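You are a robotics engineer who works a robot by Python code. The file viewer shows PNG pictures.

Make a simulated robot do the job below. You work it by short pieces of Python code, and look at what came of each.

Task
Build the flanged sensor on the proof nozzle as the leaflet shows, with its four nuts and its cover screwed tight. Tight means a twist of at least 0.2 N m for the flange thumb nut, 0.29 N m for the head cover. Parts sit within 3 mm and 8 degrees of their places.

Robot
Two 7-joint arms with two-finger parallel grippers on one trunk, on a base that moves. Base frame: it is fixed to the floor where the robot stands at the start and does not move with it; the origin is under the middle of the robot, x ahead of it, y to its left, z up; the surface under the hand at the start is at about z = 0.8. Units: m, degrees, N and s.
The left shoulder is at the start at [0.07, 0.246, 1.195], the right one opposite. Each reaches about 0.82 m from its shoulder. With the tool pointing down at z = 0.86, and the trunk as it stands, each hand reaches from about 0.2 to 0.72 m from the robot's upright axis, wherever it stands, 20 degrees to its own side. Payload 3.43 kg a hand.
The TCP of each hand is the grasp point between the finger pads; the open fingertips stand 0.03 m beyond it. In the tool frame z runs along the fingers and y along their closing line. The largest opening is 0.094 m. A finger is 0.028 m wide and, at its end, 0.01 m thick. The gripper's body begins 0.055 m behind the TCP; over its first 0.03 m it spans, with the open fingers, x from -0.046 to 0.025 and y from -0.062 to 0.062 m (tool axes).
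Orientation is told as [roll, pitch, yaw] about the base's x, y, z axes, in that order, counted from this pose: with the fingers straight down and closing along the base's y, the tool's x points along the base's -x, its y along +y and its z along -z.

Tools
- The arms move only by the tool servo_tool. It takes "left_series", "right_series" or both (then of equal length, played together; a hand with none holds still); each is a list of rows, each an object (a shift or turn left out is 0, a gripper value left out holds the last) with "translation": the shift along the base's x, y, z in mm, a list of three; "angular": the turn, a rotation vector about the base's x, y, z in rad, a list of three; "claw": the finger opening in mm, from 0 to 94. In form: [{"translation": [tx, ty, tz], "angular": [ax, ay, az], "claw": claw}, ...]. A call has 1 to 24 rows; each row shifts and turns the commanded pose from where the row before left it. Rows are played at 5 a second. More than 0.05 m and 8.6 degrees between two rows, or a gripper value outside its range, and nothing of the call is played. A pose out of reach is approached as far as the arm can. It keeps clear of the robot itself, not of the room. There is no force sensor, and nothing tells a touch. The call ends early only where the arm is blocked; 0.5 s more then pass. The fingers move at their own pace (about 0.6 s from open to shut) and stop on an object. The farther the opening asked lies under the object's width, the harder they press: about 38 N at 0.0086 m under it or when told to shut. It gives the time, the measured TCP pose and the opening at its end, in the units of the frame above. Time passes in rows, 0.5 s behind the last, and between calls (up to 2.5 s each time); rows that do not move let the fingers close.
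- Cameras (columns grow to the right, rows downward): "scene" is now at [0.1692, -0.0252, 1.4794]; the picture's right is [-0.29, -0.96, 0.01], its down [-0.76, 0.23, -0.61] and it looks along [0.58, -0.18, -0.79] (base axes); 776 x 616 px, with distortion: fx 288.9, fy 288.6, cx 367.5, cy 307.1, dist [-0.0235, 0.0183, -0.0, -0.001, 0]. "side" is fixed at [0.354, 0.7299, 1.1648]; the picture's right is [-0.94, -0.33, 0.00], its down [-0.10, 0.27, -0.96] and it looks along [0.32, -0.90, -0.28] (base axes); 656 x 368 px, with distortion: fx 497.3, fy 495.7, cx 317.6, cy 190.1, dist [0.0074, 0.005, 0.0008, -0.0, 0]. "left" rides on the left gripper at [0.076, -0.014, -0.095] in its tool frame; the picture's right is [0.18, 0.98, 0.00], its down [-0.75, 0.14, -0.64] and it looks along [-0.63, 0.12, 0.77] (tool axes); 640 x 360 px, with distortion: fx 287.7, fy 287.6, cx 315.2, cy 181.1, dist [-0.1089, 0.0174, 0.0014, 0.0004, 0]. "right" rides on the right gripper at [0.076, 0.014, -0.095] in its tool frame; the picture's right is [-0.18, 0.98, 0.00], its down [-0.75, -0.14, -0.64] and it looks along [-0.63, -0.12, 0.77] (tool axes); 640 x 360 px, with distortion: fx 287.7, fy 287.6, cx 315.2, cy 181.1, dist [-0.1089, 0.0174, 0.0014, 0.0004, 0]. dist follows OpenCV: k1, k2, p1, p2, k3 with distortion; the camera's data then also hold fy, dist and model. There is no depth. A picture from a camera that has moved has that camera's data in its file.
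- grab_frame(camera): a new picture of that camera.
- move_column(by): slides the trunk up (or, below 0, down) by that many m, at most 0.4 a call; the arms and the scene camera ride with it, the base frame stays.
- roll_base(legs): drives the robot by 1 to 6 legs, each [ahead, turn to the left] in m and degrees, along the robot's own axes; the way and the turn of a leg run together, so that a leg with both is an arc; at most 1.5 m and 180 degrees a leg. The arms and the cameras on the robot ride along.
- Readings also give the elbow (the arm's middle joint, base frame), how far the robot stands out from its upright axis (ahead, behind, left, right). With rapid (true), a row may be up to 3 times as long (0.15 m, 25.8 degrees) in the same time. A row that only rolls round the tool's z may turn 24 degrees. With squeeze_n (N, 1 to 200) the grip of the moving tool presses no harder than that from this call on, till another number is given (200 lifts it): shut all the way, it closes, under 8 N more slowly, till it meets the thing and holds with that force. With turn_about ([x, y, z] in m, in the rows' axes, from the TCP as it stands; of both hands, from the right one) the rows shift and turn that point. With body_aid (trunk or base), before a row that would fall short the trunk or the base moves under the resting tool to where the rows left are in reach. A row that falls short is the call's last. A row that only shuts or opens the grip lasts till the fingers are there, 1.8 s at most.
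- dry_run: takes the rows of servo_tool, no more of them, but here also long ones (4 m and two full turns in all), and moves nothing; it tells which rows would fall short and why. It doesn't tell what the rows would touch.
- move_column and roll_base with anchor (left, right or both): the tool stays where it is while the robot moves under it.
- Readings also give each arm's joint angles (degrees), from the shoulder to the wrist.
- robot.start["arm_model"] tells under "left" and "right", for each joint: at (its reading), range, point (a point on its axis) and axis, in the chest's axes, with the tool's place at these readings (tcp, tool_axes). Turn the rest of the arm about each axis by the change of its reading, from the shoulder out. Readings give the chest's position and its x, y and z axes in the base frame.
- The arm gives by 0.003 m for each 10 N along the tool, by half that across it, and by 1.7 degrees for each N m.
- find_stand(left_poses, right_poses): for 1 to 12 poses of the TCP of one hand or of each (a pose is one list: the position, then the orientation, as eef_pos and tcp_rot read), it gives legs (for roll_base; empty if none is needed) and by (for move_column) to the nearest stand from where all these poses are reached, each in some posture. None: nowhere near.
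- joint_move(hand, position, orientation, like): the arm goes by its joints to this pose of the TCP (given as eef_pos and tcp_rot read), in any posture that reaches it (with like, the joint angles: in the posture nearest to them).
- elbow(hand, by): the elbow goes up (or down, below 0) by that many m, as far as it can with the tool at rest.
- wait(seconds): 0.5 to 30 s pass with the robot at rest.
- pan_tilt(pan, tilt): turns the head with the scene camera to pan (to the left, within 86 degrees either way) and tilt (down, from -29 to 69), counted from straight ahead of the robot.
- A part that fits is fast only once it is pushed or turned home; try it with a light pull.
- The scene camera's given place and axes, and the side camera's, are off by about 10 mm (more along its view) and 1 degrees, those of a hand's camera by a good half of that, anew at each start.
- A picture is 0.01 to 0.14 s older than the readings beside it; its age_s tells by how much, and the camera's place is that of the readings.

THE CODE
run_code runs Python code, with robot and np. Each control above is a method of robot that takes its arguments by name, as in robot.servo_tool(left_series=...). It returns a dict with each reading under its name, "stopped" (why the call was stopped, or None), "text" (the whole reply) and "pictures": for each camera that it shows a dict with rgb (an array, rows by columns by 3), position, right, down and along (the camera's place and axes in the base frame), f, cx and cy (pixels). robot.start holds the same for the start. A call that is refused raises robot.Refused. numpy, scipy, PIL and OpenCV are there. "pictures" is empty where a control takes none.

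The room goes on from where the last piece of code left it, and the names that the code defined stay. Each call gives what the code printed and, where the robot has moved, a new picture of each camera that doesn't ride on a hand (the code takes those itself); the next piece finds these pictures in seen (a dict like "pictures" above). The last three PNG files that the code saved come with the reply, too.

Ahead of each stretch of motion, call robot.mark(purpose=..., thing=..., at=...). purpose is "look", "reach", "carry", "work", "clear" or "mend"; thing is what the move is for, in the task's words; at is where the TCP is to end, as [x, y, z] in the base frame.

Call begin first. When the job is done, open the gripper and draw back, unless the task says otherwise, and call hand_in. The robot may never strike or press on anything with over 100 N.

Request:
begin()

```text
The code runs in /workdir/runs/start0.
time: 0.0
left_eef_pos: [0.5198, 0.1468, 1.1046]
left_tcp_rot: [-0.1, 0.0, -0.2]
left_opening: 0.0941
left_joint angles: [146.9, 23.4, 37.0, 101.3, -18.8, -78.4, 64.5]
left_elbow: [0.2377, 0.3458, 1.4093]
right_eef_pos: [0.3524, -0.6248, 1.1678]
right_tcp_rot: [0.3, -0.1, 0.0]
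right_opening: 0.0941
right_joint angles: [156.5, 10.6, -63.8, 90.2, 43.2, -83.5, -45.5]
right_elbow: [0.1937, -0.3254, 1.4444]
trunk travel left (down, up): [-0.775, 0.065]
robot x, y, heading: [-0.0008, -0.0003, -0.1]
stands out: [0.578, 0.271, 0.42, 0.687]
chest position: [0.0314, 0.0005, 1.1996]
chest axes: [[0.9997, 0.0004, -0.0251], [-0.0004, 1.0, 0.0001], [0.0251, -0.0001, 0.9997]]
head pan, tilt: [-17.0, 50.9]
at 0 s; pictures: scene, side
```

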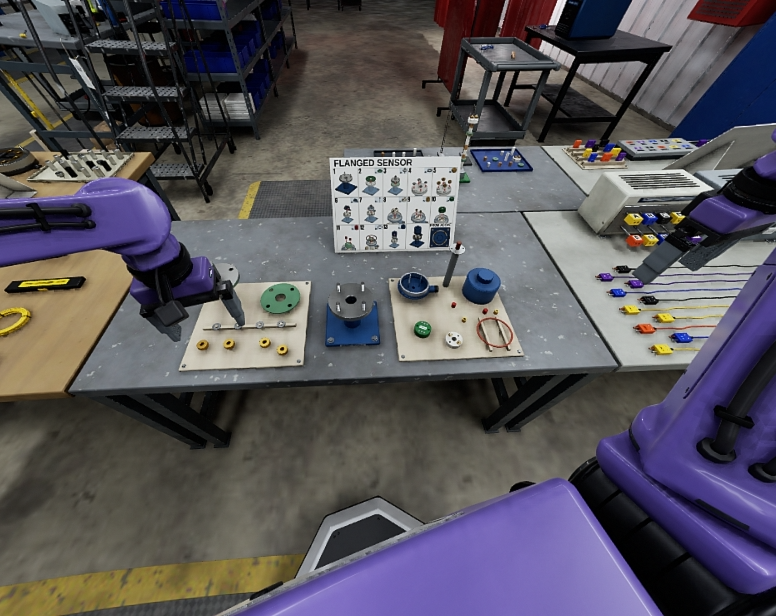

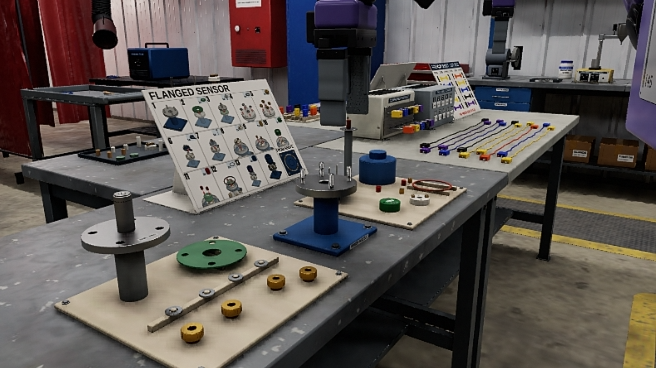

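```python
import numpy as np, cv2
from PIL import Image
print(robot.start.keys())
print(robot.start['text'])
print(robot.start['arm_model'])
for k,v in robot.start['pictures'].items():
    print(k,{a:(b if a!='rgb' else b.shape) for a,b in v.items()})
def crop(rgb,box,s,name):
    x0,y0,x1,y1=box
    im=Image.fromarray(np.asarray(rgb).astype(np.uint8)[y0:y1,x0:x1]).resize((int((x1-x0)*s),int((y1-y0)*s)),Image.LANCZOS)
    im.save(name)
P=robot.start['pictures']
crop(P['scene']['rgb'],(320,145,475,265),7,'a.png')
crop(P['scene']['rgb'],(160,230,540,380),4,'b.png')
crop(P['side']['rgb'],(130,70,320,220),6,'c.png')
```

```text
dict_keys(['stopped', 'text', 'time', 'left_eef_pos', 'left_tcp_rot', 'left_opening', 'left_joint angles', 'left_elbow', 'right_eef_pos', 'right_tcp_rot', 'right_opening', 'right_joint angles', 'right_elbow', 'trunk travel left (down, up)', 'robot x, y, heading', 'stands out', 'chest position', 'chest axes', 'head pan, tilt', 'pictures', 'arm_model'])
time: 0.0
left_eef_pos: [0.5198, 0.1468, 1.1046]
left_tcp_rot: [-0.1, 0.0, -0.2]
left_opening: 0.0941
left_joint angles: [146.9, 23.4, 37.0, 101.3, -18.8, -78.4, 64.5]
left_elbow: [0.2377, 0.3458, 1.4093]
right_eef_pos: [0.3524, -0.6248, 1.1678]
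right_tcp_rot: [0.3, -0.1, 0.0]
right_opening: 0.0941
right_joint angles: [156.5, 10.6, -63.8, 90.2, 43.2, -83.5, -45.5]
right_elbow: [0.1937, -0.3254, 1.4444]
trunk travel left (down, up): [-0.775, 0.065]
robot x, y, heading: [-0.0008, -0.0003, -0.1]
stands out: [0.578, 0.271, 0.42, 0.687]
chest position: [0.0314, 0.0005, 1.1996]
chest axes: [[0.9997, 0.0004, -0.0251], [-0.0004, 1.0, 0.0001], [0.0251, -0.0001, 0.9997]]
head pan, tilt: [-17.0, 50.9]
{'left': {'at': [146.91, 23.41, 36.96, 101.33, -18.77, -78.45, 64.46], 'range': [[-66.0, 170.0], [-23.0, 147.0], [-147.0, 147.0], [2.0, 144.0], [-164.0, 164.0], [-164.0, 164.0], [-172.0, 172.0]], 'point': [[0.0401, 0.1772, -0.0031], [0.0401, 0.2465, -0.0031], [0.0819, 0.281, 0.0647], [0.2034, 0.3452, 0.2167], [0.2965, 0.2872, 0.199], [0.4546, 0.1464, 0.116], [0.4574, 0.1463, 0.061]], 'axis': [[0.0, -1.0, 0.0001], [-0.8512, 0.0001, 0.5248], [-0.4816, -0.3974, -0.7811], [0.3452, 0.7332, -0.5859], [-0.6953, 0.6191, 0.3652], [-0.8064, -0.3699, 0.4614], [-0.0496, 0.0019, 0.9988]], 'slides': [False, False, False, False, False, False, False], 'tcp': [0.4641, 0.1461, -0.0738], 'tool_axes': [[-0.9988, 0.0033, -0.0496], [0.0034, 1.0, -0.0017], [0.0496, -0.0019, -0.9988]]}, 'right': {'at': [156.55, 10.56, -63.81, 90.23, 43.16, -83.47, -45.48], 'range': [[-66.0, 170.0], [-23.0, 147.0], [-147.0, 147.0], [2.0, 144.0], [-164.0, 164.0], [-164.0, 164.0], [-172.0, 172.0]], 'point': [[0.0401, -0.1769, -0.003], [0.0401, -0.2461, -0.003], [0.0721, -0.262, 0.0761], [0.1571, -0.3253, 0.2514], [0.2051, -0.4252, 0.244], [0.2838, -0.6256, 0.1709], [0.2867, -0.6254, 0.116]], 'axis': [[0.0, -1.0, 0.0001], [0.9271, -0.0001, -0.3748], [0.3684, -0.1832, 0.9114], [0.8622, 0.4339, -0.2614], [0.3461, -0.8814, -0.3215], [-0.5906, -0.6043, -0.5348], [0.0528, 0.0044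, -0.9986]], 'slides': [False, False, False, False, False, False, False], 'tcp': [0.2938, -0.6248, -0.0188], 'tool_axes': [[-0.9986, 0.001, -0.0528], [0.0008, 1.0, 0.0045], [0.0528, 0.0044, -0.9986]]}}
scene {'position': array([ 0.1692, -0.0252,  1.4794]), 'right': array([-0.2914, -0.9566,  0.0072]), 'down': array([-0.7581,  0.2264, -0.6115]), 'along': array([ 0.5833, -0.1837, -0.7912]), 'f': 288.9, 'cx': 367.5, 'cy': 307.1, 'fy': 288.6, 'dist': array([-0.0235,  0.0183, -0.    , -0.001 ,  0.    ]), 'model': 'radial', 'age_s': 0.126, 'rgb': (616, 776, 3)}
right {'position': array([ 0.277 , -0.6112,  1.2627]), 'right': array([0.1848, 0.9828, 0.0055]), 'down': array([ 0.7508, -0.1448,  0.6445]), 'along': array([ 0.6341, -0.1149, -0.7646]), 'f': 287.7, 'cx': 315.2, 'cy': 181.1, 'fy': 287.6, 'dist': array([-0.1089,  0.0174,  0.0014,  0.0004,  0.    ]), 'model': 'radial', 'age_s': 0.13, 'rgb': (360, 640, 3)}
left {'position': array([0.4426, 0.1318, 1.201 ]), 'right': array([-0.1807,  0.9835, -0.0013]), 'down': array([0.7542, 0.1394, 0.6417]), 'along': array([ 0.6314,  0.1149, -0.767 ]), 'f': 287.7, 'cx': 315.2, 'cy': 181.1, 'fy': 287.6, 'dist': array([-0.1089,  0.0174,  0.0014,  0.0004,  0.    ]), 'model': 'radial', 'age_s': 0.116, 'rgb': (360, 640, 3)}
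side {'position': array([0.354 , 0.7299, 1.1648]), 'right': array([-0.9423, -0.3347,  0.    ]), 'down': array([-0.0953,  0.2682, -0.9587]), 'along': array([ 0.3209, -0.9033, -0.2846]), 'f': 497.3, 'cx': 317.6, 'cy': 190.1, 'fy': 495.7, 'dist': array([ 0.0074,  0.005 ,  0.0008, -0.    ,  0.    ]), 'model': 'radial', 'age_s': 0.132, 'rgb': (368, 656, 3)}
at 0 s; pictures: a.png, b.png, c.png
```

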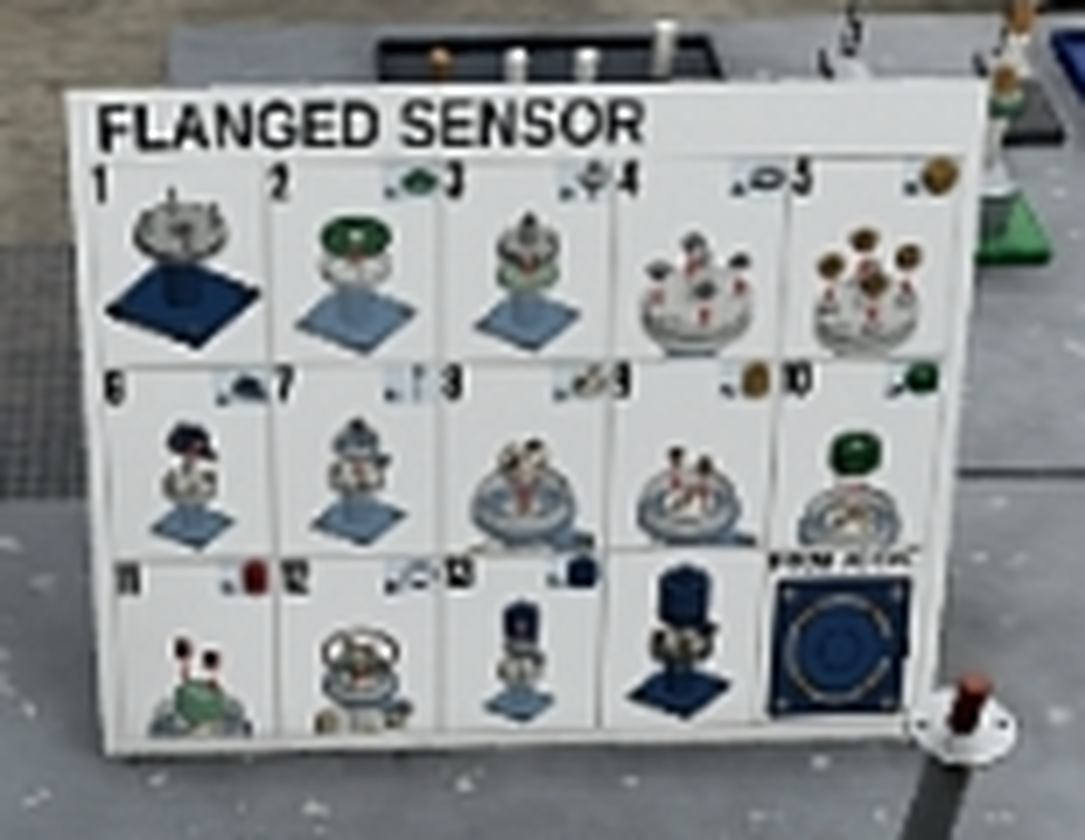

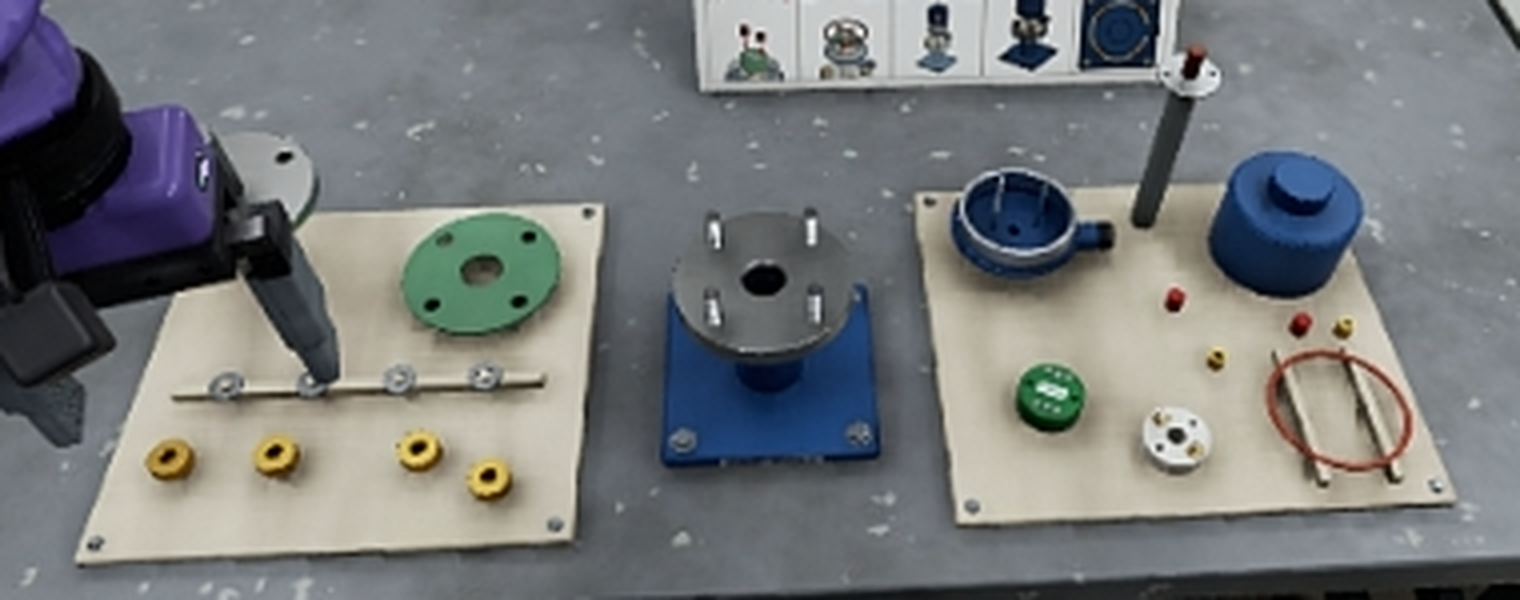

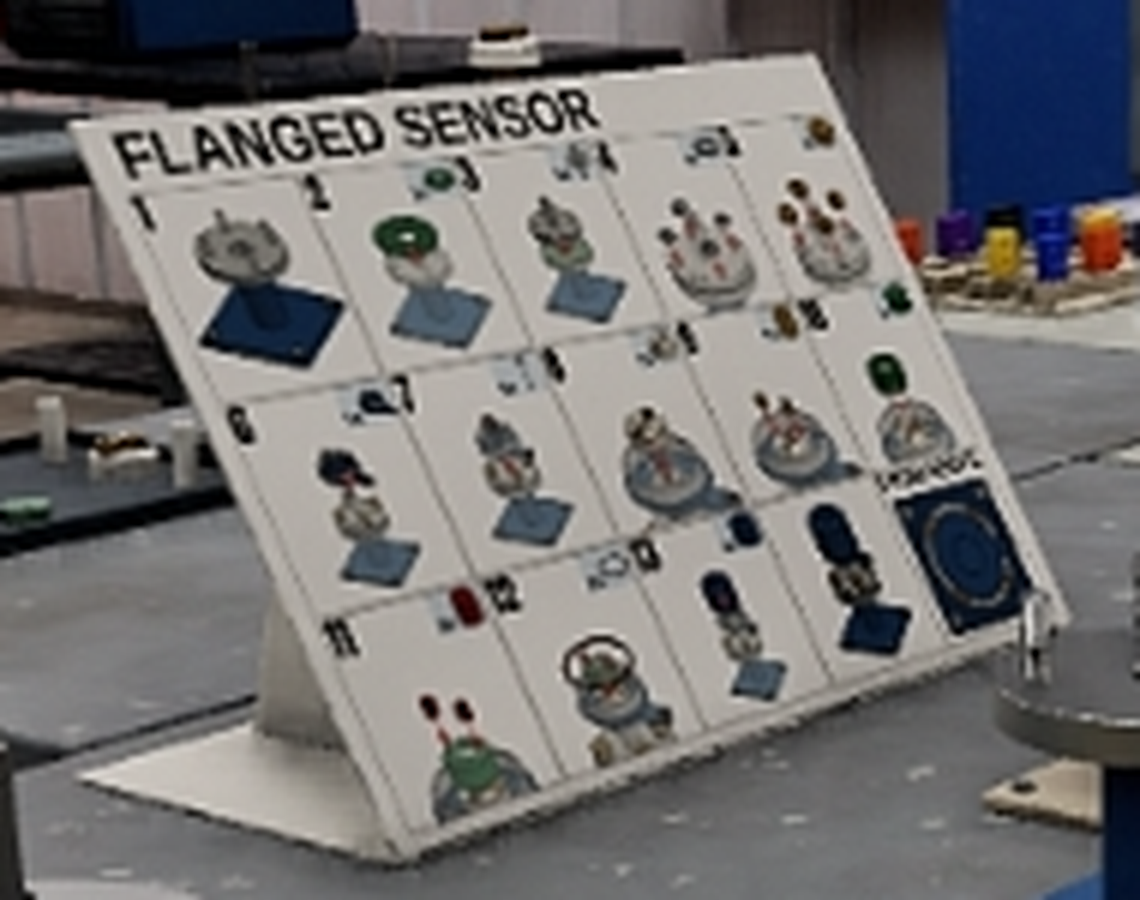

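```python
Image.fromarray(P['left']['rgb']).resize((1280,720),Image.LANCZOS).save('a.png')
Image.fromarray(P['right']['rgb']).resize((1280,720),Image.LANCZOS).save('b.png')
crop(P['side']['rgb'],(40,130,520,368),3,'c.png')
```

```text
at 0 s; pictures: a.png, b.png, c.png
```

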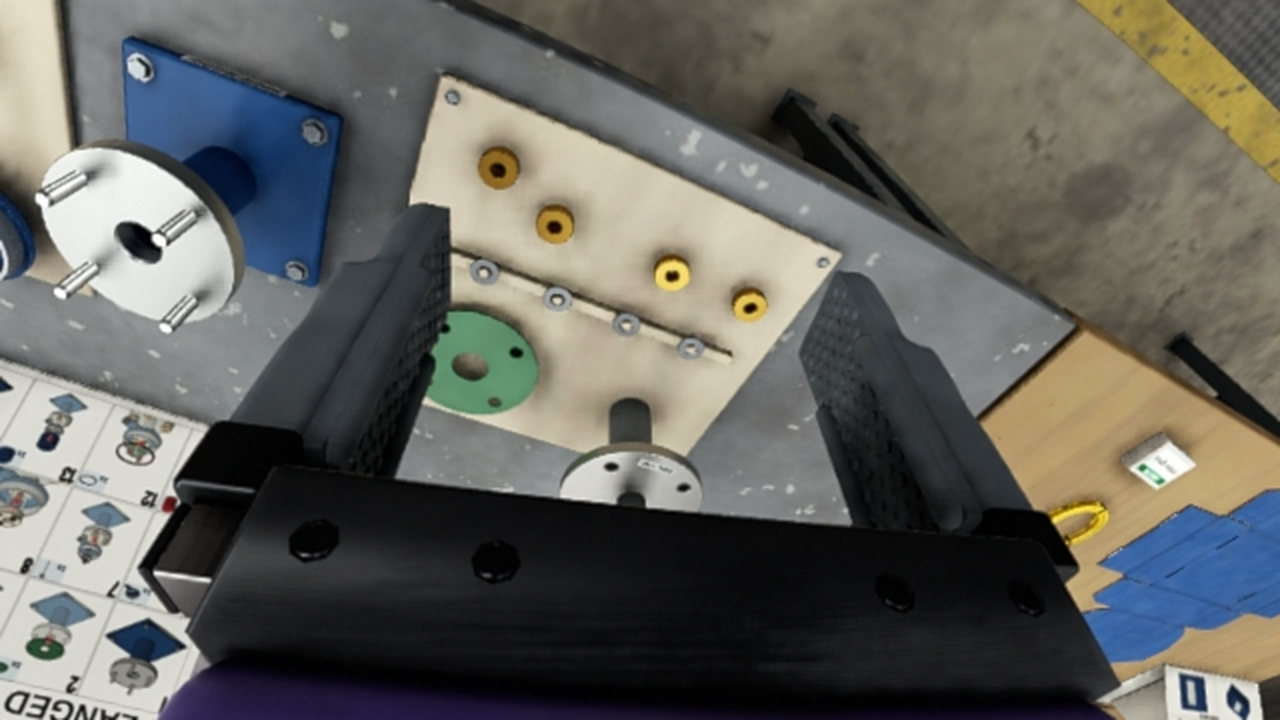

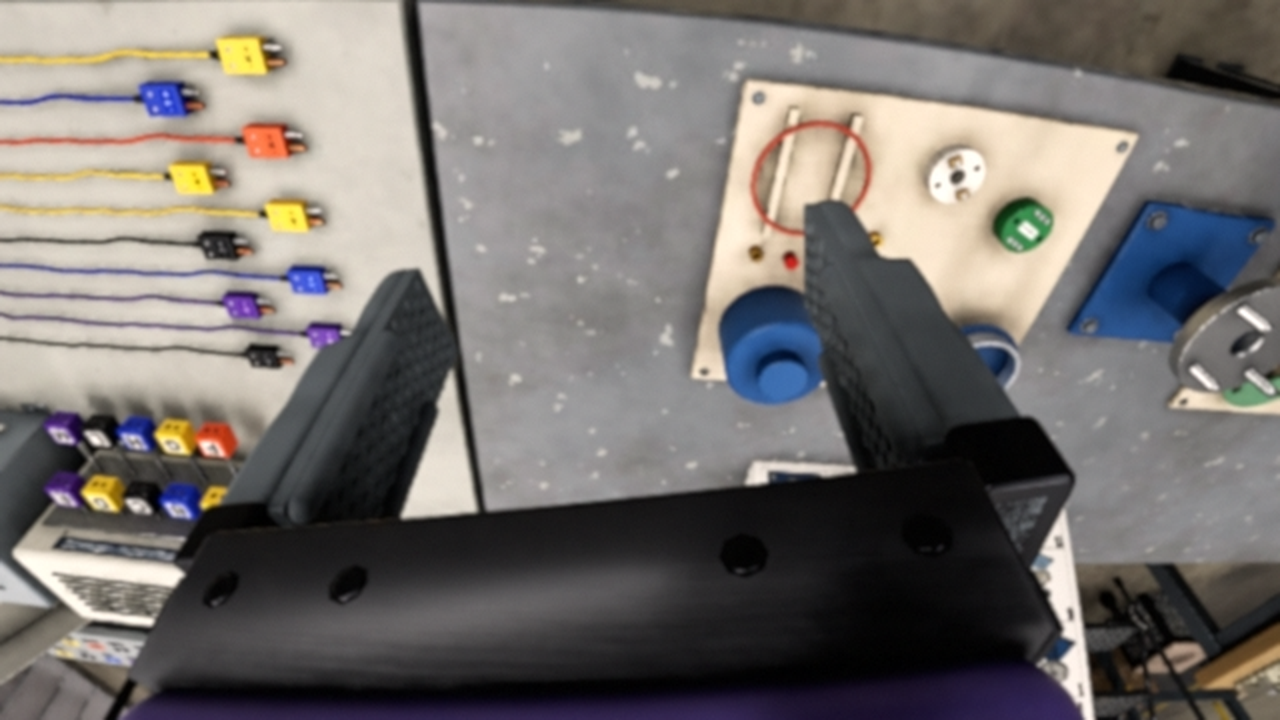

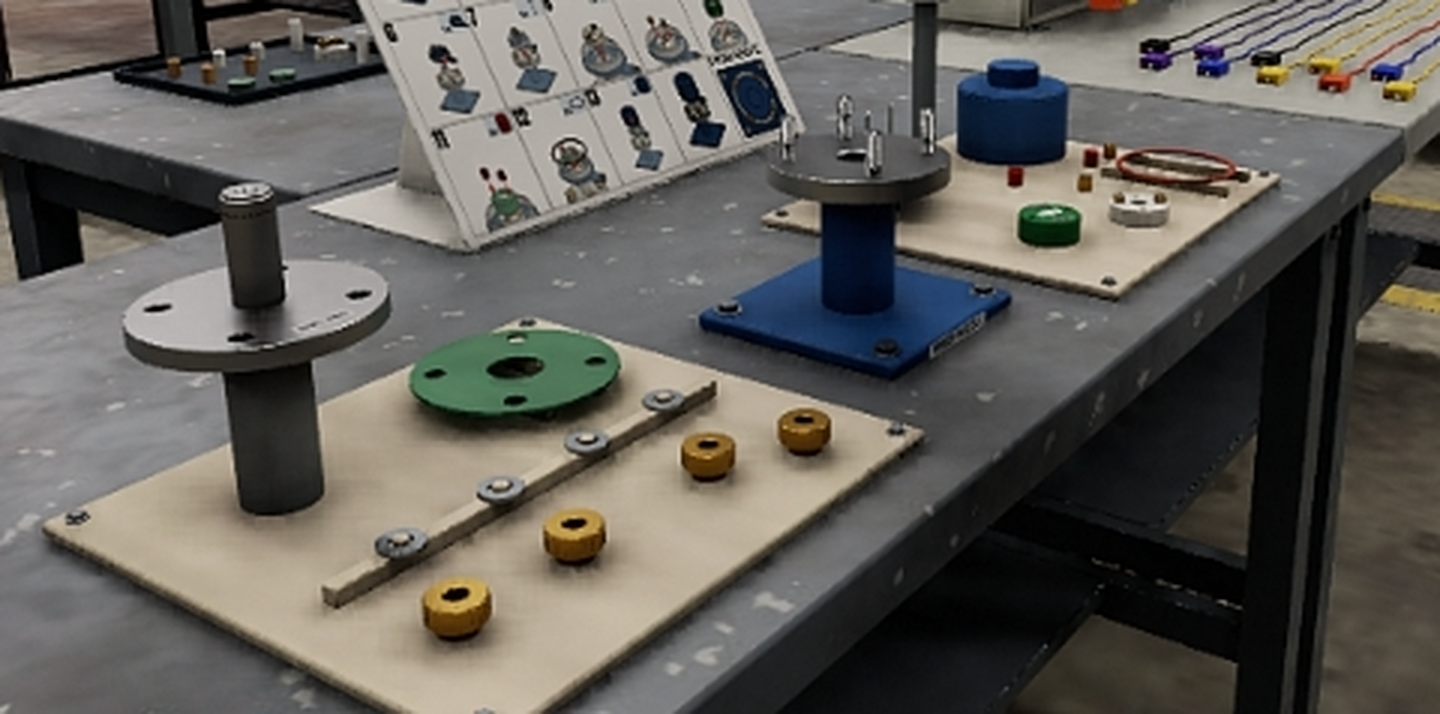

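```python
import os, pickle, time
from scipy.spatial.transform import Rotation as Rot
from scipy.optimize import least_squares
from PIL import ImageDraw
np.set_printoptions(precision=4,suppress=True,linewidth=160)
def camRt(c):
    R=np.array([c['right'],c['down'],c['along']],float)
    U,_,Vt=np.linalg.svd(R); return U@Vt, np.array(c['position'],float)
def proj(c,X):
    R,t=camRt(c); X=np.atleast_2d(X); Y=(X-t)@R.T
    x=Y[:,0]/Y[:,2]; y=Y[:,1]/Y[:,2]; k1,k2,p1,p2,k3=c['dist']; r2=x*x+y*y
    d=1+k1*r2+k2*r2*r2+k3*r2**3
    xd=x*d+2*p1*x*y+p2*(r2+2*x*x); yd=y*d+p1*(r2+2*y*y)+2*p2*x*y
    return np.stack([c['f']*xd+c['cx'],c['fy']*yd+c['cy']],1)
def ray(c,px):
    R,t=camRt(c); px=np.atleast_2d(np.array(px,float))
    xd=(px[:,0]-c['cx'])/c['f']; yd=(px[:,1]-c['cy'])/c['fy']; x=xd.copy(); y=yd.copy(); k1,k2,p1,p2,k3=c['dist']
    for _ in range(40):
        r2=x*x+y*y; d=1+k1*r2+k2*r2*r2+k3*r2**3
        x=(xd-2*p1*x*y-p2*(r2+2*x*x))/d; y=(yd-p1*(r2+2*y*y)-2*p2*x*y)/d
    v=np.stack([x,y,np.ones_like(x)],1)@R
    return t,v/np.linalg.norm(v,axis=1,keepdims=True)
def onz(c,px,z):
    t,v=ray(c,px); return (t+v*((z-t[2])/v[:,2:3])).squeeze()
def tri(obs):
    A=np.zeros((3,3)); b=np.zeros(3)
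    for c,px in obs:
        t,v=ray(c,px); v=v[0]; M=np.eye(3)-np.outer(v,v); A+=M; b+=M@t
    X=np.linalg.solve(A,b)
    return X,[ (proj(c,X)[0]-np.array(px)).round(1).tolist() for c,px in obs]
def zoom(c,box,s,name=None,pts=None,lines=None,grid=10,gamma=1.0):
    rgb=c['rgb'] if isinstance(c,dict) else c
    x0,y0,x1,y1=[int(round(b)) for b in box]
    x0=max(x0,0);y0=max(y0,0);x1=min(x1,rgb.shape[1]);y1=min(y1,rgb.shape[0])
    a=np.asarray(rgb)[y0:y1,x0:x1].astype(float)
    a=(255*(np.clip(a,0,255)/255)**gamma).astype(np.uint8)
    im=Image.fromarray(a).resize((int((x1-x0)*s),int((y1-y0)*s)),Image.BICUBIC)
    d=ImageDraw.Draw(im)
    f=lambda p:((p[0]-x0+0.5)*s,(p[1]-y0+0.5)*s)
    if grid:
        for x in range((x0//grid+1)*grid,x1,grid):
            u=f((x,0))[0]; d.line([(u,0),(u,6)],fill=(255,255,0)); d.text((u+2,6),str(x),fill=(255,255,0))
        for y in range((y0//grid+1)*grid,y1,grid):
            v=f((0,y))[1]; d.line([(0,v),(6,v)],fill=(255,255,0)); d.text((8,v-5),str(y),fill=(255,255,0))
    if lines is not None:
        for L in lines:
            col=(255,0,255)
            if isinstance(L,tuple): L,col=L
            d.line([f(p) for p in L],fill=col,width=1)
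    if pts is not None:
        for p in pts:
            u,v=f(p); d.line([(u-4,v),(u+4,v)],fill=(255,0,0)); d.line([(u,v-4),(u,v+4)],fill=(255,0,0))
    if name: im.save(name)
    return im
def U(px,py,box,s): return ((px/s)-0.5+box[0],(py/s)-0.5+box[1])
S=P['scene'];D=P['side'];L=P['left'];Rr=P['right']
sb=(160,230);db=(40,130)
pts={
'ltray_FL':[(S,U(95,544,sb,4)),(L,U(822,262,(0,0),2))],
'ltray_FR':[(S,U(555,524,sb,4)),(L,U(452,97,(0,0),2)),(D,U(897,429,db,3))],
'ltray_BR':[(S,U(588,213,sb,4)),(D,U(528,323,db,3))],
'base_FL':[(S,U(682,439,sb,4)),(L,U(315,131,(0,0),2)),(D,U(887,347,db,3)),(Rr,U(1262,236,(0,0),2))],
'base_FR':[(S,U(859,433,sb,4)),(L,U(139,67,(0,0),2)),(D,U(984,288,db,3)),(Rr,U(1158,219,(0,0),2))],
'rtray_FL':[(S,U(972,507,sb,4)),(D,U(1109,281,db,3)),(Rr,U(1122,146,(0,0),2))],
'rtray_FR':[(S,U(1437,485,sb,4)),(Rr,U(758,97,(0,0),2))],
'nut1':[(S,U(171,454,sb,4)),(L,U(750,308,(0,0),2)),(D,U(457,594,db,3))],
'nut4':[(S,U(489,476,sb,4)),(L,U(498,170,(0,0),2)),(D,U(805,418,db,3))],
'wash1':[(S,U(227,385,sb,4)),(L,U(691,349,(0,0),2)),(D,U(400,542,db,3))],
'wash4':[(S,U(484,377,sb,4)),(L,U(484,271,(0,0),2)),(D,U(663,399,db,3))],
'gasket':[(S,U(481,271,sb,4)),(L,U(470,367,(0,0),2)),(D,U(515,367,db,3))],
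'nozzle':[(S,U(764,280,sb,4)),(L,U(139,243,(0,0),2)),(D,U(858,154,db,3))],
'green':[(S,U(1051,390,sb,4)),(Rr,U(1027,229,(0,0),2)),(D,U(1050,212,db,3))],
'white':[(S,U(1177,436,sb,4)),(Rr,U(957,177,(0,0),2)),(D,U(1139,201,db,3))],
'cover':[(S,U(1302,180,sb,4)),(Rr,U(783,379,(0,0),2)),(D,U(1013,64,db,3))],
}
for k,o in pts.items(): print(k,*tri(o))
print('head',onz(S,U(1016,211,sb,4),0.84))
print('leaflet',onz(S,(335,252),0.8),onz(S,(455,250),0.8))
```

```text
ltray_FL [0.6874 0.3717 0.705 ] [[1.2, -0.3], [1.5, 0.2]]
ltray_FR [0.5588 0.0371 0.8099] [[0.4, -3.8], [2.8, -1.8], [3.5, 2.1]]
ltray_BR [ 0.8195 -0.0249  0.81  ] [[-0.8, -2.2], [2.8, 2.6]]
base_FL [ 0.5947 -0.0544  0.8177] [[0.0, -4.1], [2.8, 0.0], [2.5, 0.7], [-0.0, -3.0]]
base_FR [ 0.5647 -0.1716  0.8162] [[0.6, -3.9], [3.7, -0.8], [2.4, 1.2], [0.8, -1.5]]
rtray_FL [ 0.4919 -0.2247  0.809 ] [[0.1, -3.3], [2.0, 2.4], [1.4, -1.5]]
rtray_FR [ 0.4148 -0.5339  0.7943] [[-0.2, -0.3], [-0.1, -0.7]]
nut1 [0.6757 0.2725 0.8231] [[-0.2, -3.9], [1.7, -2.1], [4.0, 3.6]]
nut4 [0.5976 0.072  0.8251] [[0.1, -4.0], [2.5, -2.0], [3.7, 2.5]]
wash1 [0.7271 0.2388 0.819 ] [[0.1, -4.0], [2.4, -2.2], [3.9, 3.2]]
wash4 [0.6812 0.0659 0.8206] [[0.4, -4.0], [3.4, -1.9], [3.8, 2.2]]
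gasket [0.7779 0.057  0.822 ] [[0.3, -3.8], [3.4, -2.3], [3.4, 1.8]]
nozzle [ 0.6355 -0.1257  0.9131] [[-0.1, -4.1], [4.4, -2.7], [3.3, 1.3]]
green [ 0.5509 -0.3055  0.8264] [[0.8, -3.0], [2.0, -1.3], [1.3, 2.6]]
white [ 0.4955 -0.3746  0.8204] [[0.7, -3.0], [1.9, -1.2], [1.5, 2.5]]
cover [ 0.6342 -0.5344  0.8837] [[1.9, -3.0], [2.6, -0.7], [0.8, 2.9]]
head [ 0.6914 -0.3336  0.84  ]
leaflet [ 0.935  -0.1452  0.8   ] [ 0.8258 -0.5538  0.8   ]
at 0 s; pictures: none, as the robot has not moved
```

```python
LOG=[]; PICS={}
for k in P: PICS[k+'0']=dict(P[k],cam=k,rd={a:b for a,b in robot.start.items() if a not in('pictures','arm_model')})
last=robot.start
def keep(r):
    global last
    last=r; LOG.append({a:b for a,b in r.items() if a!='pictures'}); return r
def snap(cam,name):
    r=robot.grab_frame(camera=cam); c=dict(r['pictures'][cam],cam=cam,rd={a:b for a,b in r.items() if a!='pictures'}); PICS[name]=c; return c
robot.mark(purpose='reach',thing='stand before the proof nozzle',at=[0.72,0.0,1.10])
r=keep(robot.roll_base(legs=[[0.18,-14]]))
print(r['text'])
r=keep(robot.pan_tilt(pan=0,tilt=55))
print(r['text'])
for cam in ('scene','side','left','right'): c=snap(cam,cam+'1')
print(c['rd'])
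Image.fromarray(PICS['left1']['rgb']).resize((1280,720),Image.LANCZOS).save('a.png')
Image.fromarray(PICS['right1']['rgb']).resize((1280,720),Image.LANCZOS).save('b.png')
```

```text
time: 2.0
left_eef_pos: [0.7188, -0.0057, 1.1039]
left_tcp_rot: [-0.1, 0.2, -14.0]
left_opening: 0.0941
left_joint angles: [147.0, 23.4, 36.9, 101.5, -18.8, -78.3, 64.3]
left_elbow: [0.4934, 0.2569, 1.4104]
right_eef_pos: [0.3727, -0.713, 1.1663]
right_tcp_rot: [0.5, 0.0, -14.0]
right_opening: 0.0941
right_joint angles: [156.7, 10.5, -63.7, 90.6, 43.0, -83.3, -45.5]
right_elbow: [0.2897, -0.3838, 1.4443]
trunk travel left (down, up): [-0.775, 0.065]
robot x, y, heading: [0.1793, -0.0205, -13.6]
stands out: [0.58, 0.271, 0.42, 0.687]
chest position: [0.2093, -0.0312, 1.1988]
chest axes: [[0.9704, -0.24, -0.0268], [0.2401, 0.9708, 0.0006], [0.0258, -0.007, 0.9996]]
head pan, tilt: [-17.0, 50.9]
time: 3.2
left_eef_pos: [0.7169, -0.0043, 1.1042]
left_tcp_rot: [-0.1, 0.1, -14.1]
left_opening: 0.0941
left_joint angles: [146.9, 23.4, 36.8, 101.6, -18.8, -78.2, 64.3]
left_elbow: [0.4934, 0.2569, 1.4104]
right_eef_pos: [0.3717, -0.7113, 1.166]
right_tcp_rot: [0.5, 0.0, -14.0]
right_opening: 0.0941
right_joint angles: [156.7, 10.2, -63.6, 91.0, 43.0, -83.0, -45.6]
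right_elbow: [0.2865, -0.3822, 1.4474]
trunk travel left (down, up): [-0.775, 0.065]
robot x, y, heading: [0.1792, -0.0204, -13.6]
stands out: [0.577, 0.271, 0.42, 0.685]
chest position: [0.2074, -0.0288, 1.1987]
chest axes: [[0.9704, -0.24, -0.0253], [0.2401, 0.9708, 0.0002], [0.0245, -0.0063, 0.9997]]
head pan, tilt: [0.1, 54.9]
{'stopped': None, 'text': 'taken', 'taken': ''}
at 3 s; pictures: scene, side, a.png, b.png
```

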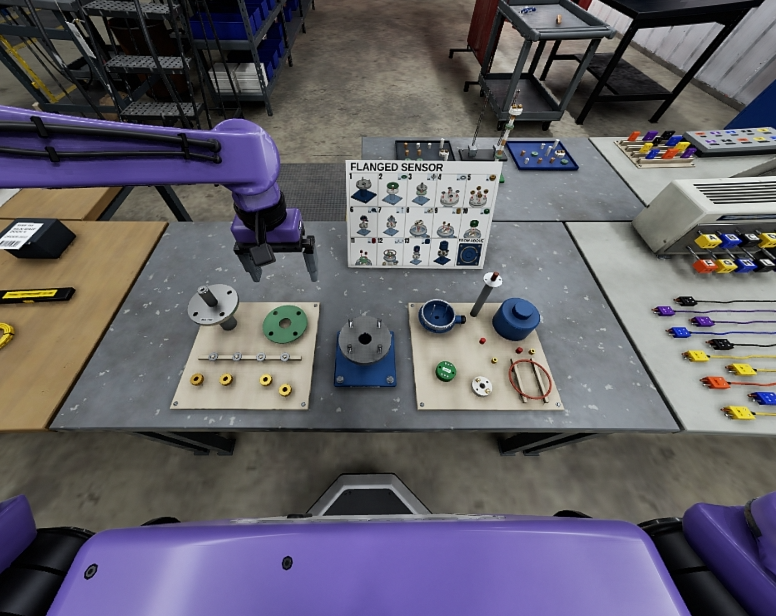

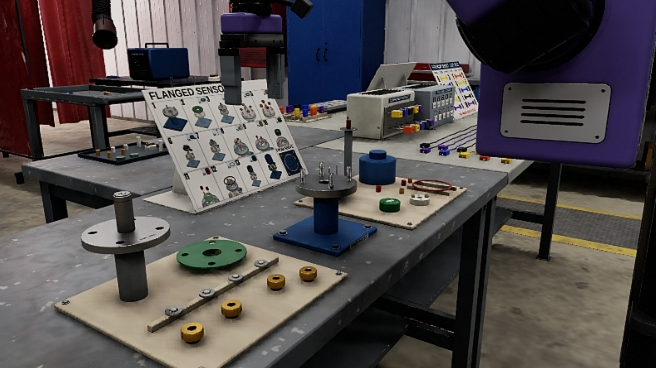

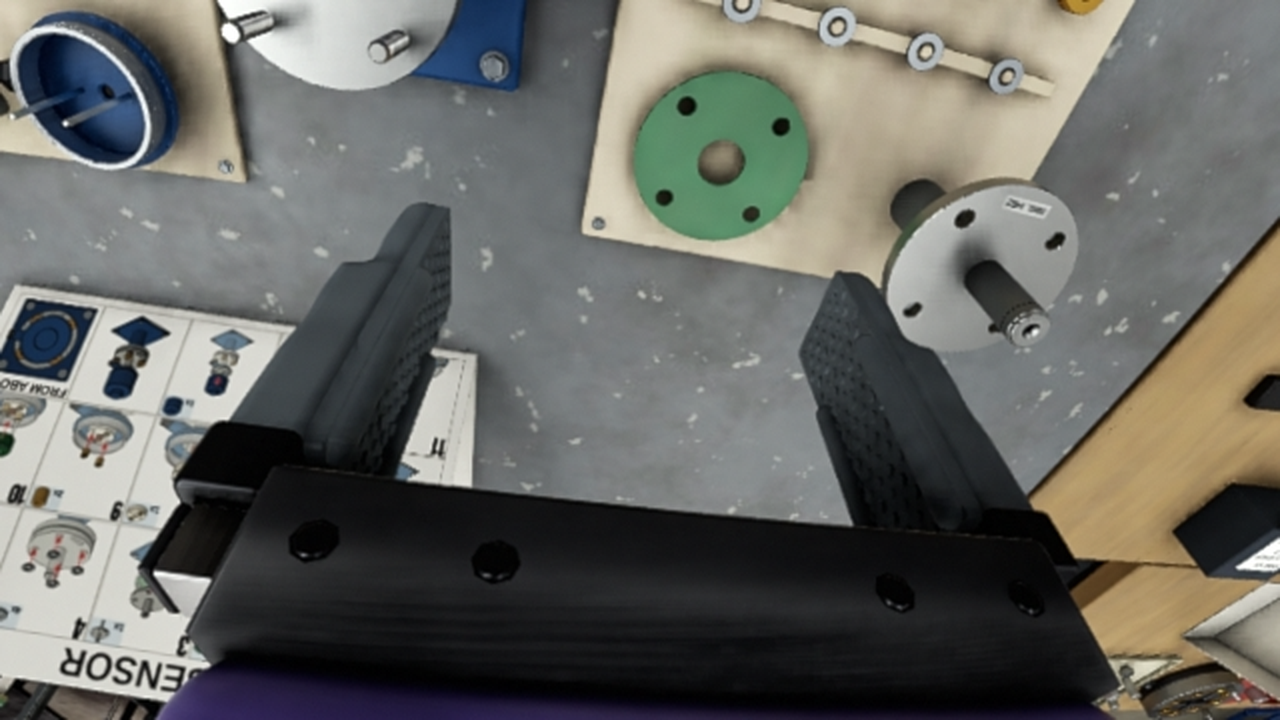

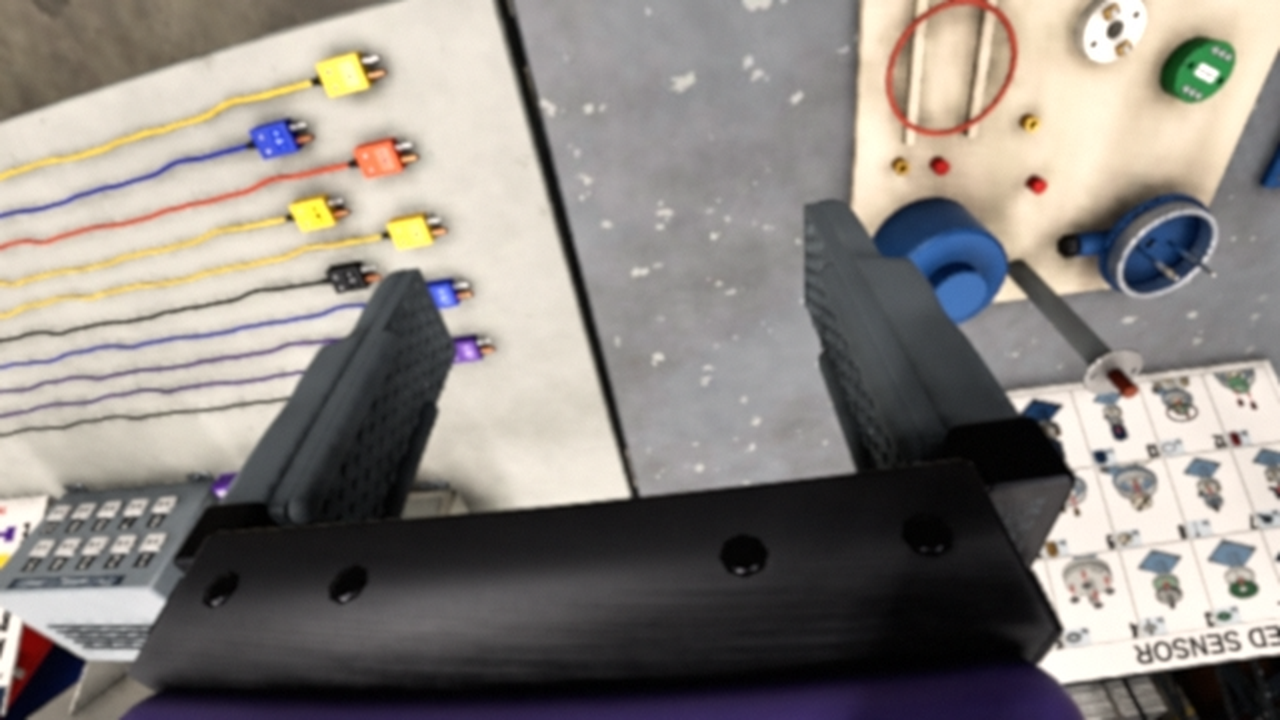

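```python
def snap(cam,name,n=1):
    acc=None; poss=[]
    for i in range(n):
        r=robot.grab_frame(camera=cam); p=r['pictures'][cam]
        acc=p['rgb'].astype(float) if acc is None else acc+p['rgb']
        poss.append(np.r_[p['position'],p['right'],p['down'],p['along']])
    c=dict(p,cam=cam,rd={a:b for a,b in last.items() if a!='pictures'}); c['rgb']=np.clip(acc/n+0.5,0,255).astype(np.uint8); c['rgbf']=acc/n; c['poss']=np.array(poss); PICS[name]=c; return c
t0=time.time()
for cam in ('scene','side','left','right'):
    c=snap(cam,cam+'1',6); print(cam,c['poss'][0],c['poss'].std(0))
print(time.time()-t0)
zoom(PICS['scene1'],(342,155,498,272),8,'a.png',grid=0)
zoom(PICS['left1'],(0,135,250,360),5,grid=0).rotate(180).save('b.png')
zoom(PICS['scene1'],(160,260,580,420),3.6,'c.png',grid=20)
```

```text
scene [ 0.3417 -0.0622  1.4736 -0.2389 -0.971  -0.0003 -0.8085  0.1991 -0.5537  0.5377 -0.1321 -0.8327] [0. 0. 0. 0. 0. 0. 0. 0. 0. 0. 0. 0.]
side [ 0.354   0.7299  1.1648 -0.9423 -0.3347  0.     -0.0953  0.2682 -0.9587  0.3209 -0.9033 -0.2846] [0. 0. 0. 0. 0. 0. 0. 0. 0. 0. 0. 0.]
left [ 0.6389 -0.0001  1.1992  0.0602  0.9982 -0.0003  0.7673 -0.0462  0.6397  0.6385 -0.0386 -0.7687] [0. 0. 0. 0. 0. 0. 0. 0. 0. 0. 0. 0.]
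right [ 0.3007 -0.6793  1.2609  0.4171  0.9088  0.0063  0.6936 -0.3229  0.6439  0.5873 -0.2642 -0.765 ] [0. 0. 0. 0. 0. 0. 0. 0. 0. 0. 0. 0.]
14.178653240203857
at 3 s; pictures: a.png, b.png, c.png
```

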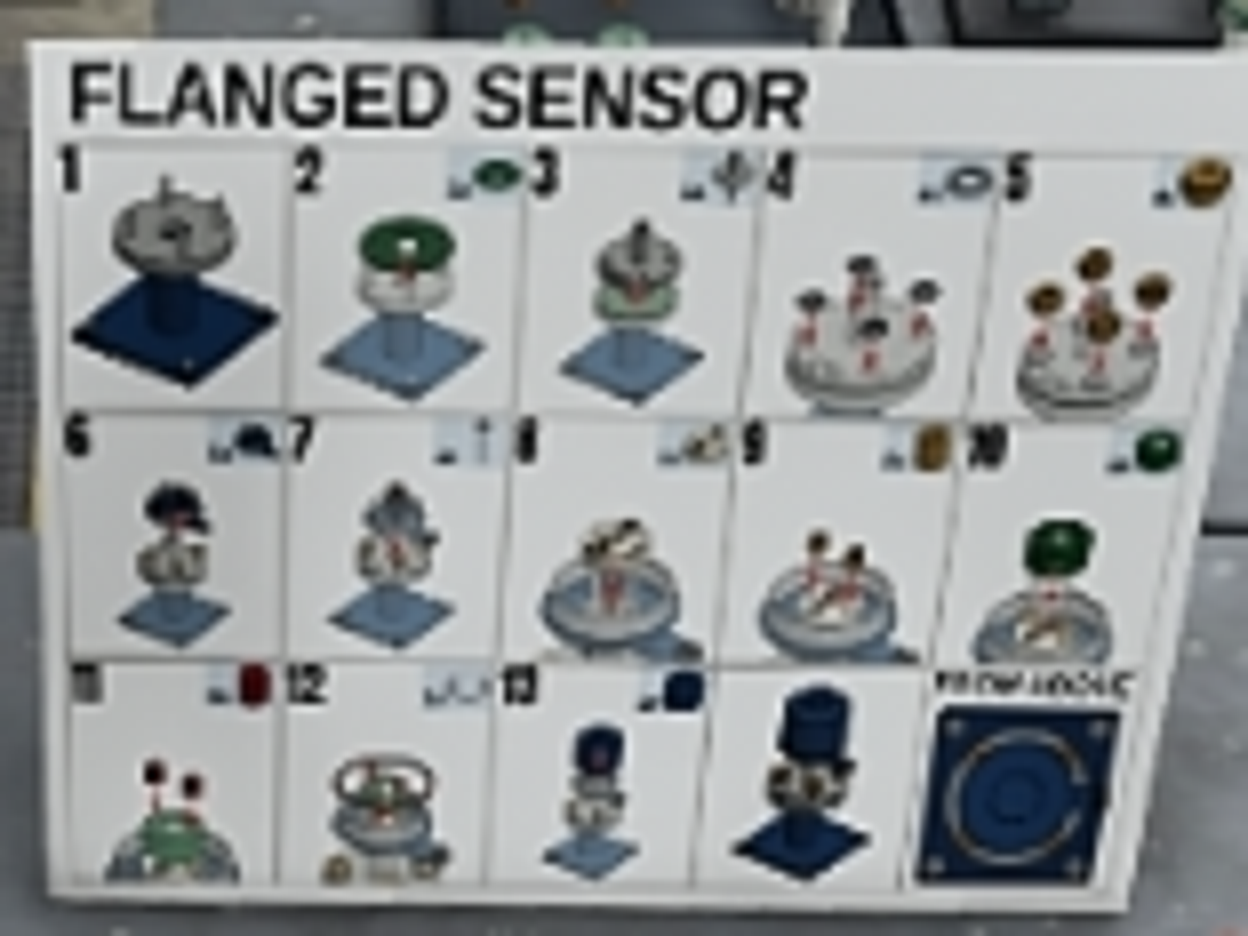

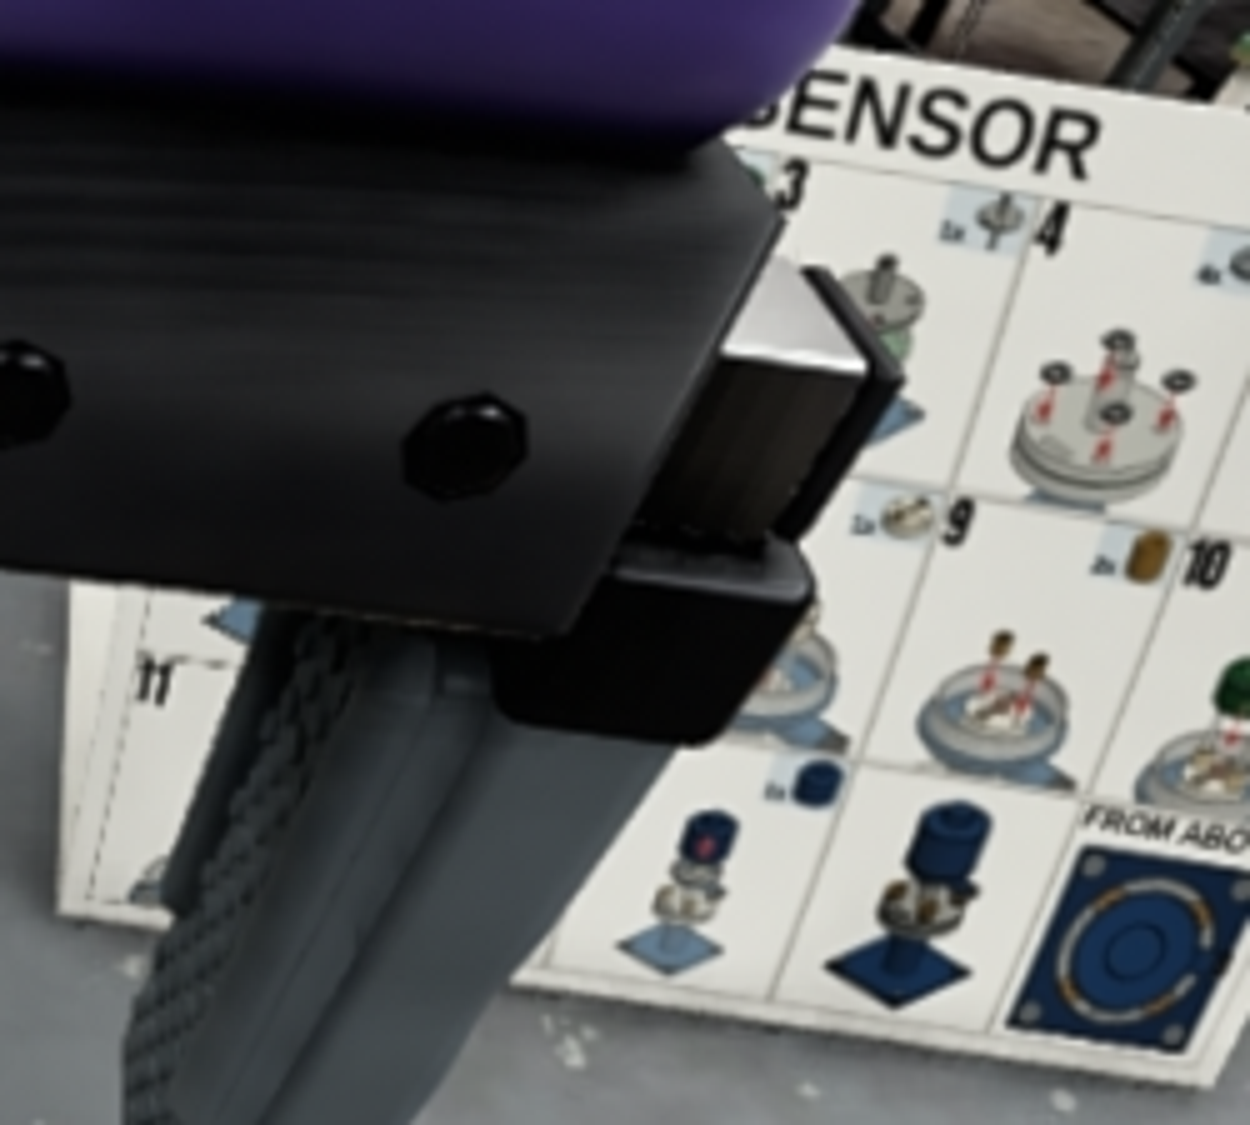

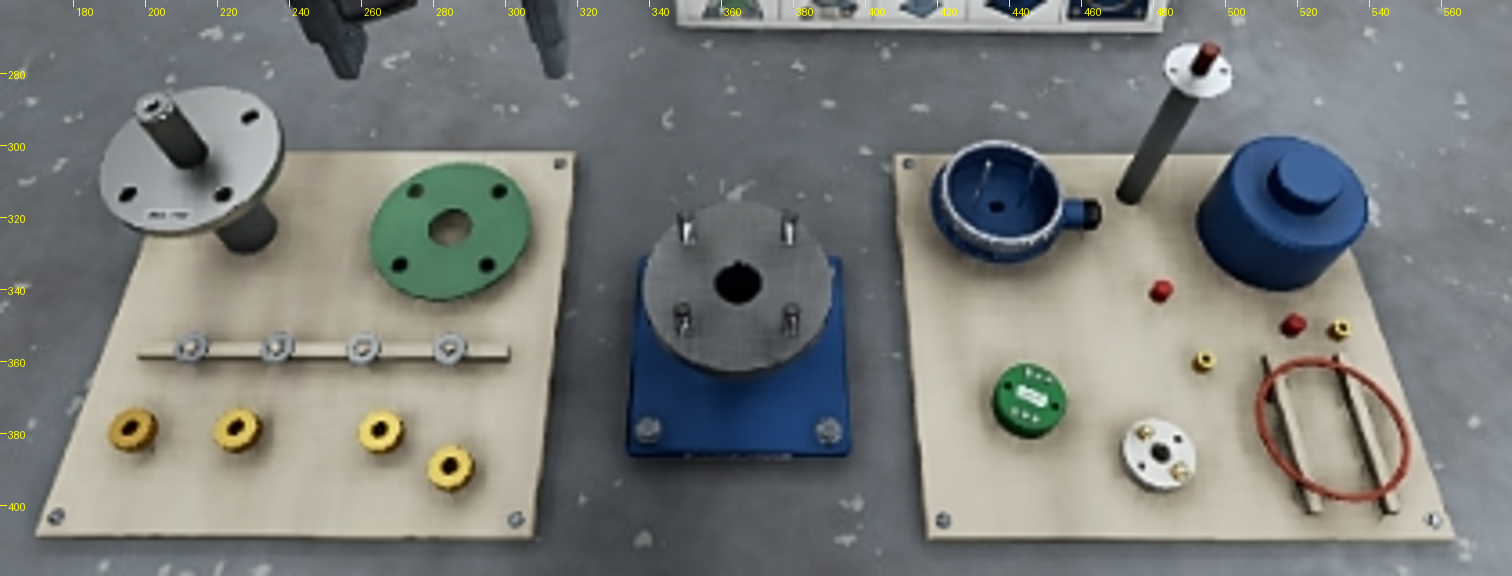

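```python
YAW=np.radians(-14.0); O=np.array([0.6355,-0.1257,0.0])
RW=Rot.from_euler('z',YAW).as_matrix()
def W2B(p): return np.asarray(p,float)@RW.T+O
def B2W(p): return (np.asarray(p,float)-O)@RW
DELTA={k:np.zeros(6) for k in('scene','side','left','right')}
def withpose(c,R,t):
    d=dict(c); d['right'],d['down'],d['along']=R; d['position']=t; return d
def corr(c,delta=None,pd=None):
    # camera in the work frame W, with mount correction
    R,t=camRt(c); d=DELTA[c['cam']] if delta is None else delta
    t=t+d[:3]@R; R=Rot.from_rotvec(d[3:]).as_matrix()@R
    R=R@RW; t=B2W(t)
    if pd is None: pd=c.get('pd')
    if pd is not None:
        t=t+pd[:3]; R=R@Rot.from_rotvec(pd[3:]).as_matrix().T
    return withpose(c,R,t)
def rect(c,z,ur,vr,res):
    us=np.arange(ur[1],ur[0],-res); vs=np.arange(vr[1],vr[0],-res)
    Uu,Vv=np.meshgrid(us,vs,indexing='ij'); X=np.stack([Uu.ravel(),Vv.ravel(),np.full(Uu.size,z)],1)
    R,t=camRt(c); Y=(X-t)@R.T; ok=(Y[:,2]>0.01)&((Y[:,0]**2+Y[:,1]**2)<3.2*Y[:,2]**2)
    p=proj(c,X).astype(np.float32); p[~ok]=-100
    return cv2.remap(c['rgb'],p[:,0].reshape(Uu.shape),p[:,1].reshape(Uu.shape),cv2.INTER_CUBIC)
ims=[rect(corr(PICS[n]),0.803,(-0.2,0.35),(-0.55,0.55),0.0014) for n in('scene0','scene1','left0','left1','right0','right1')]
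Image.fromarray(np.vstack([np.hstack(ims[i:i+2]) for i in(0,2,4)])).save('a.png')
```

```text
at 3 s; pictures: a.png
```

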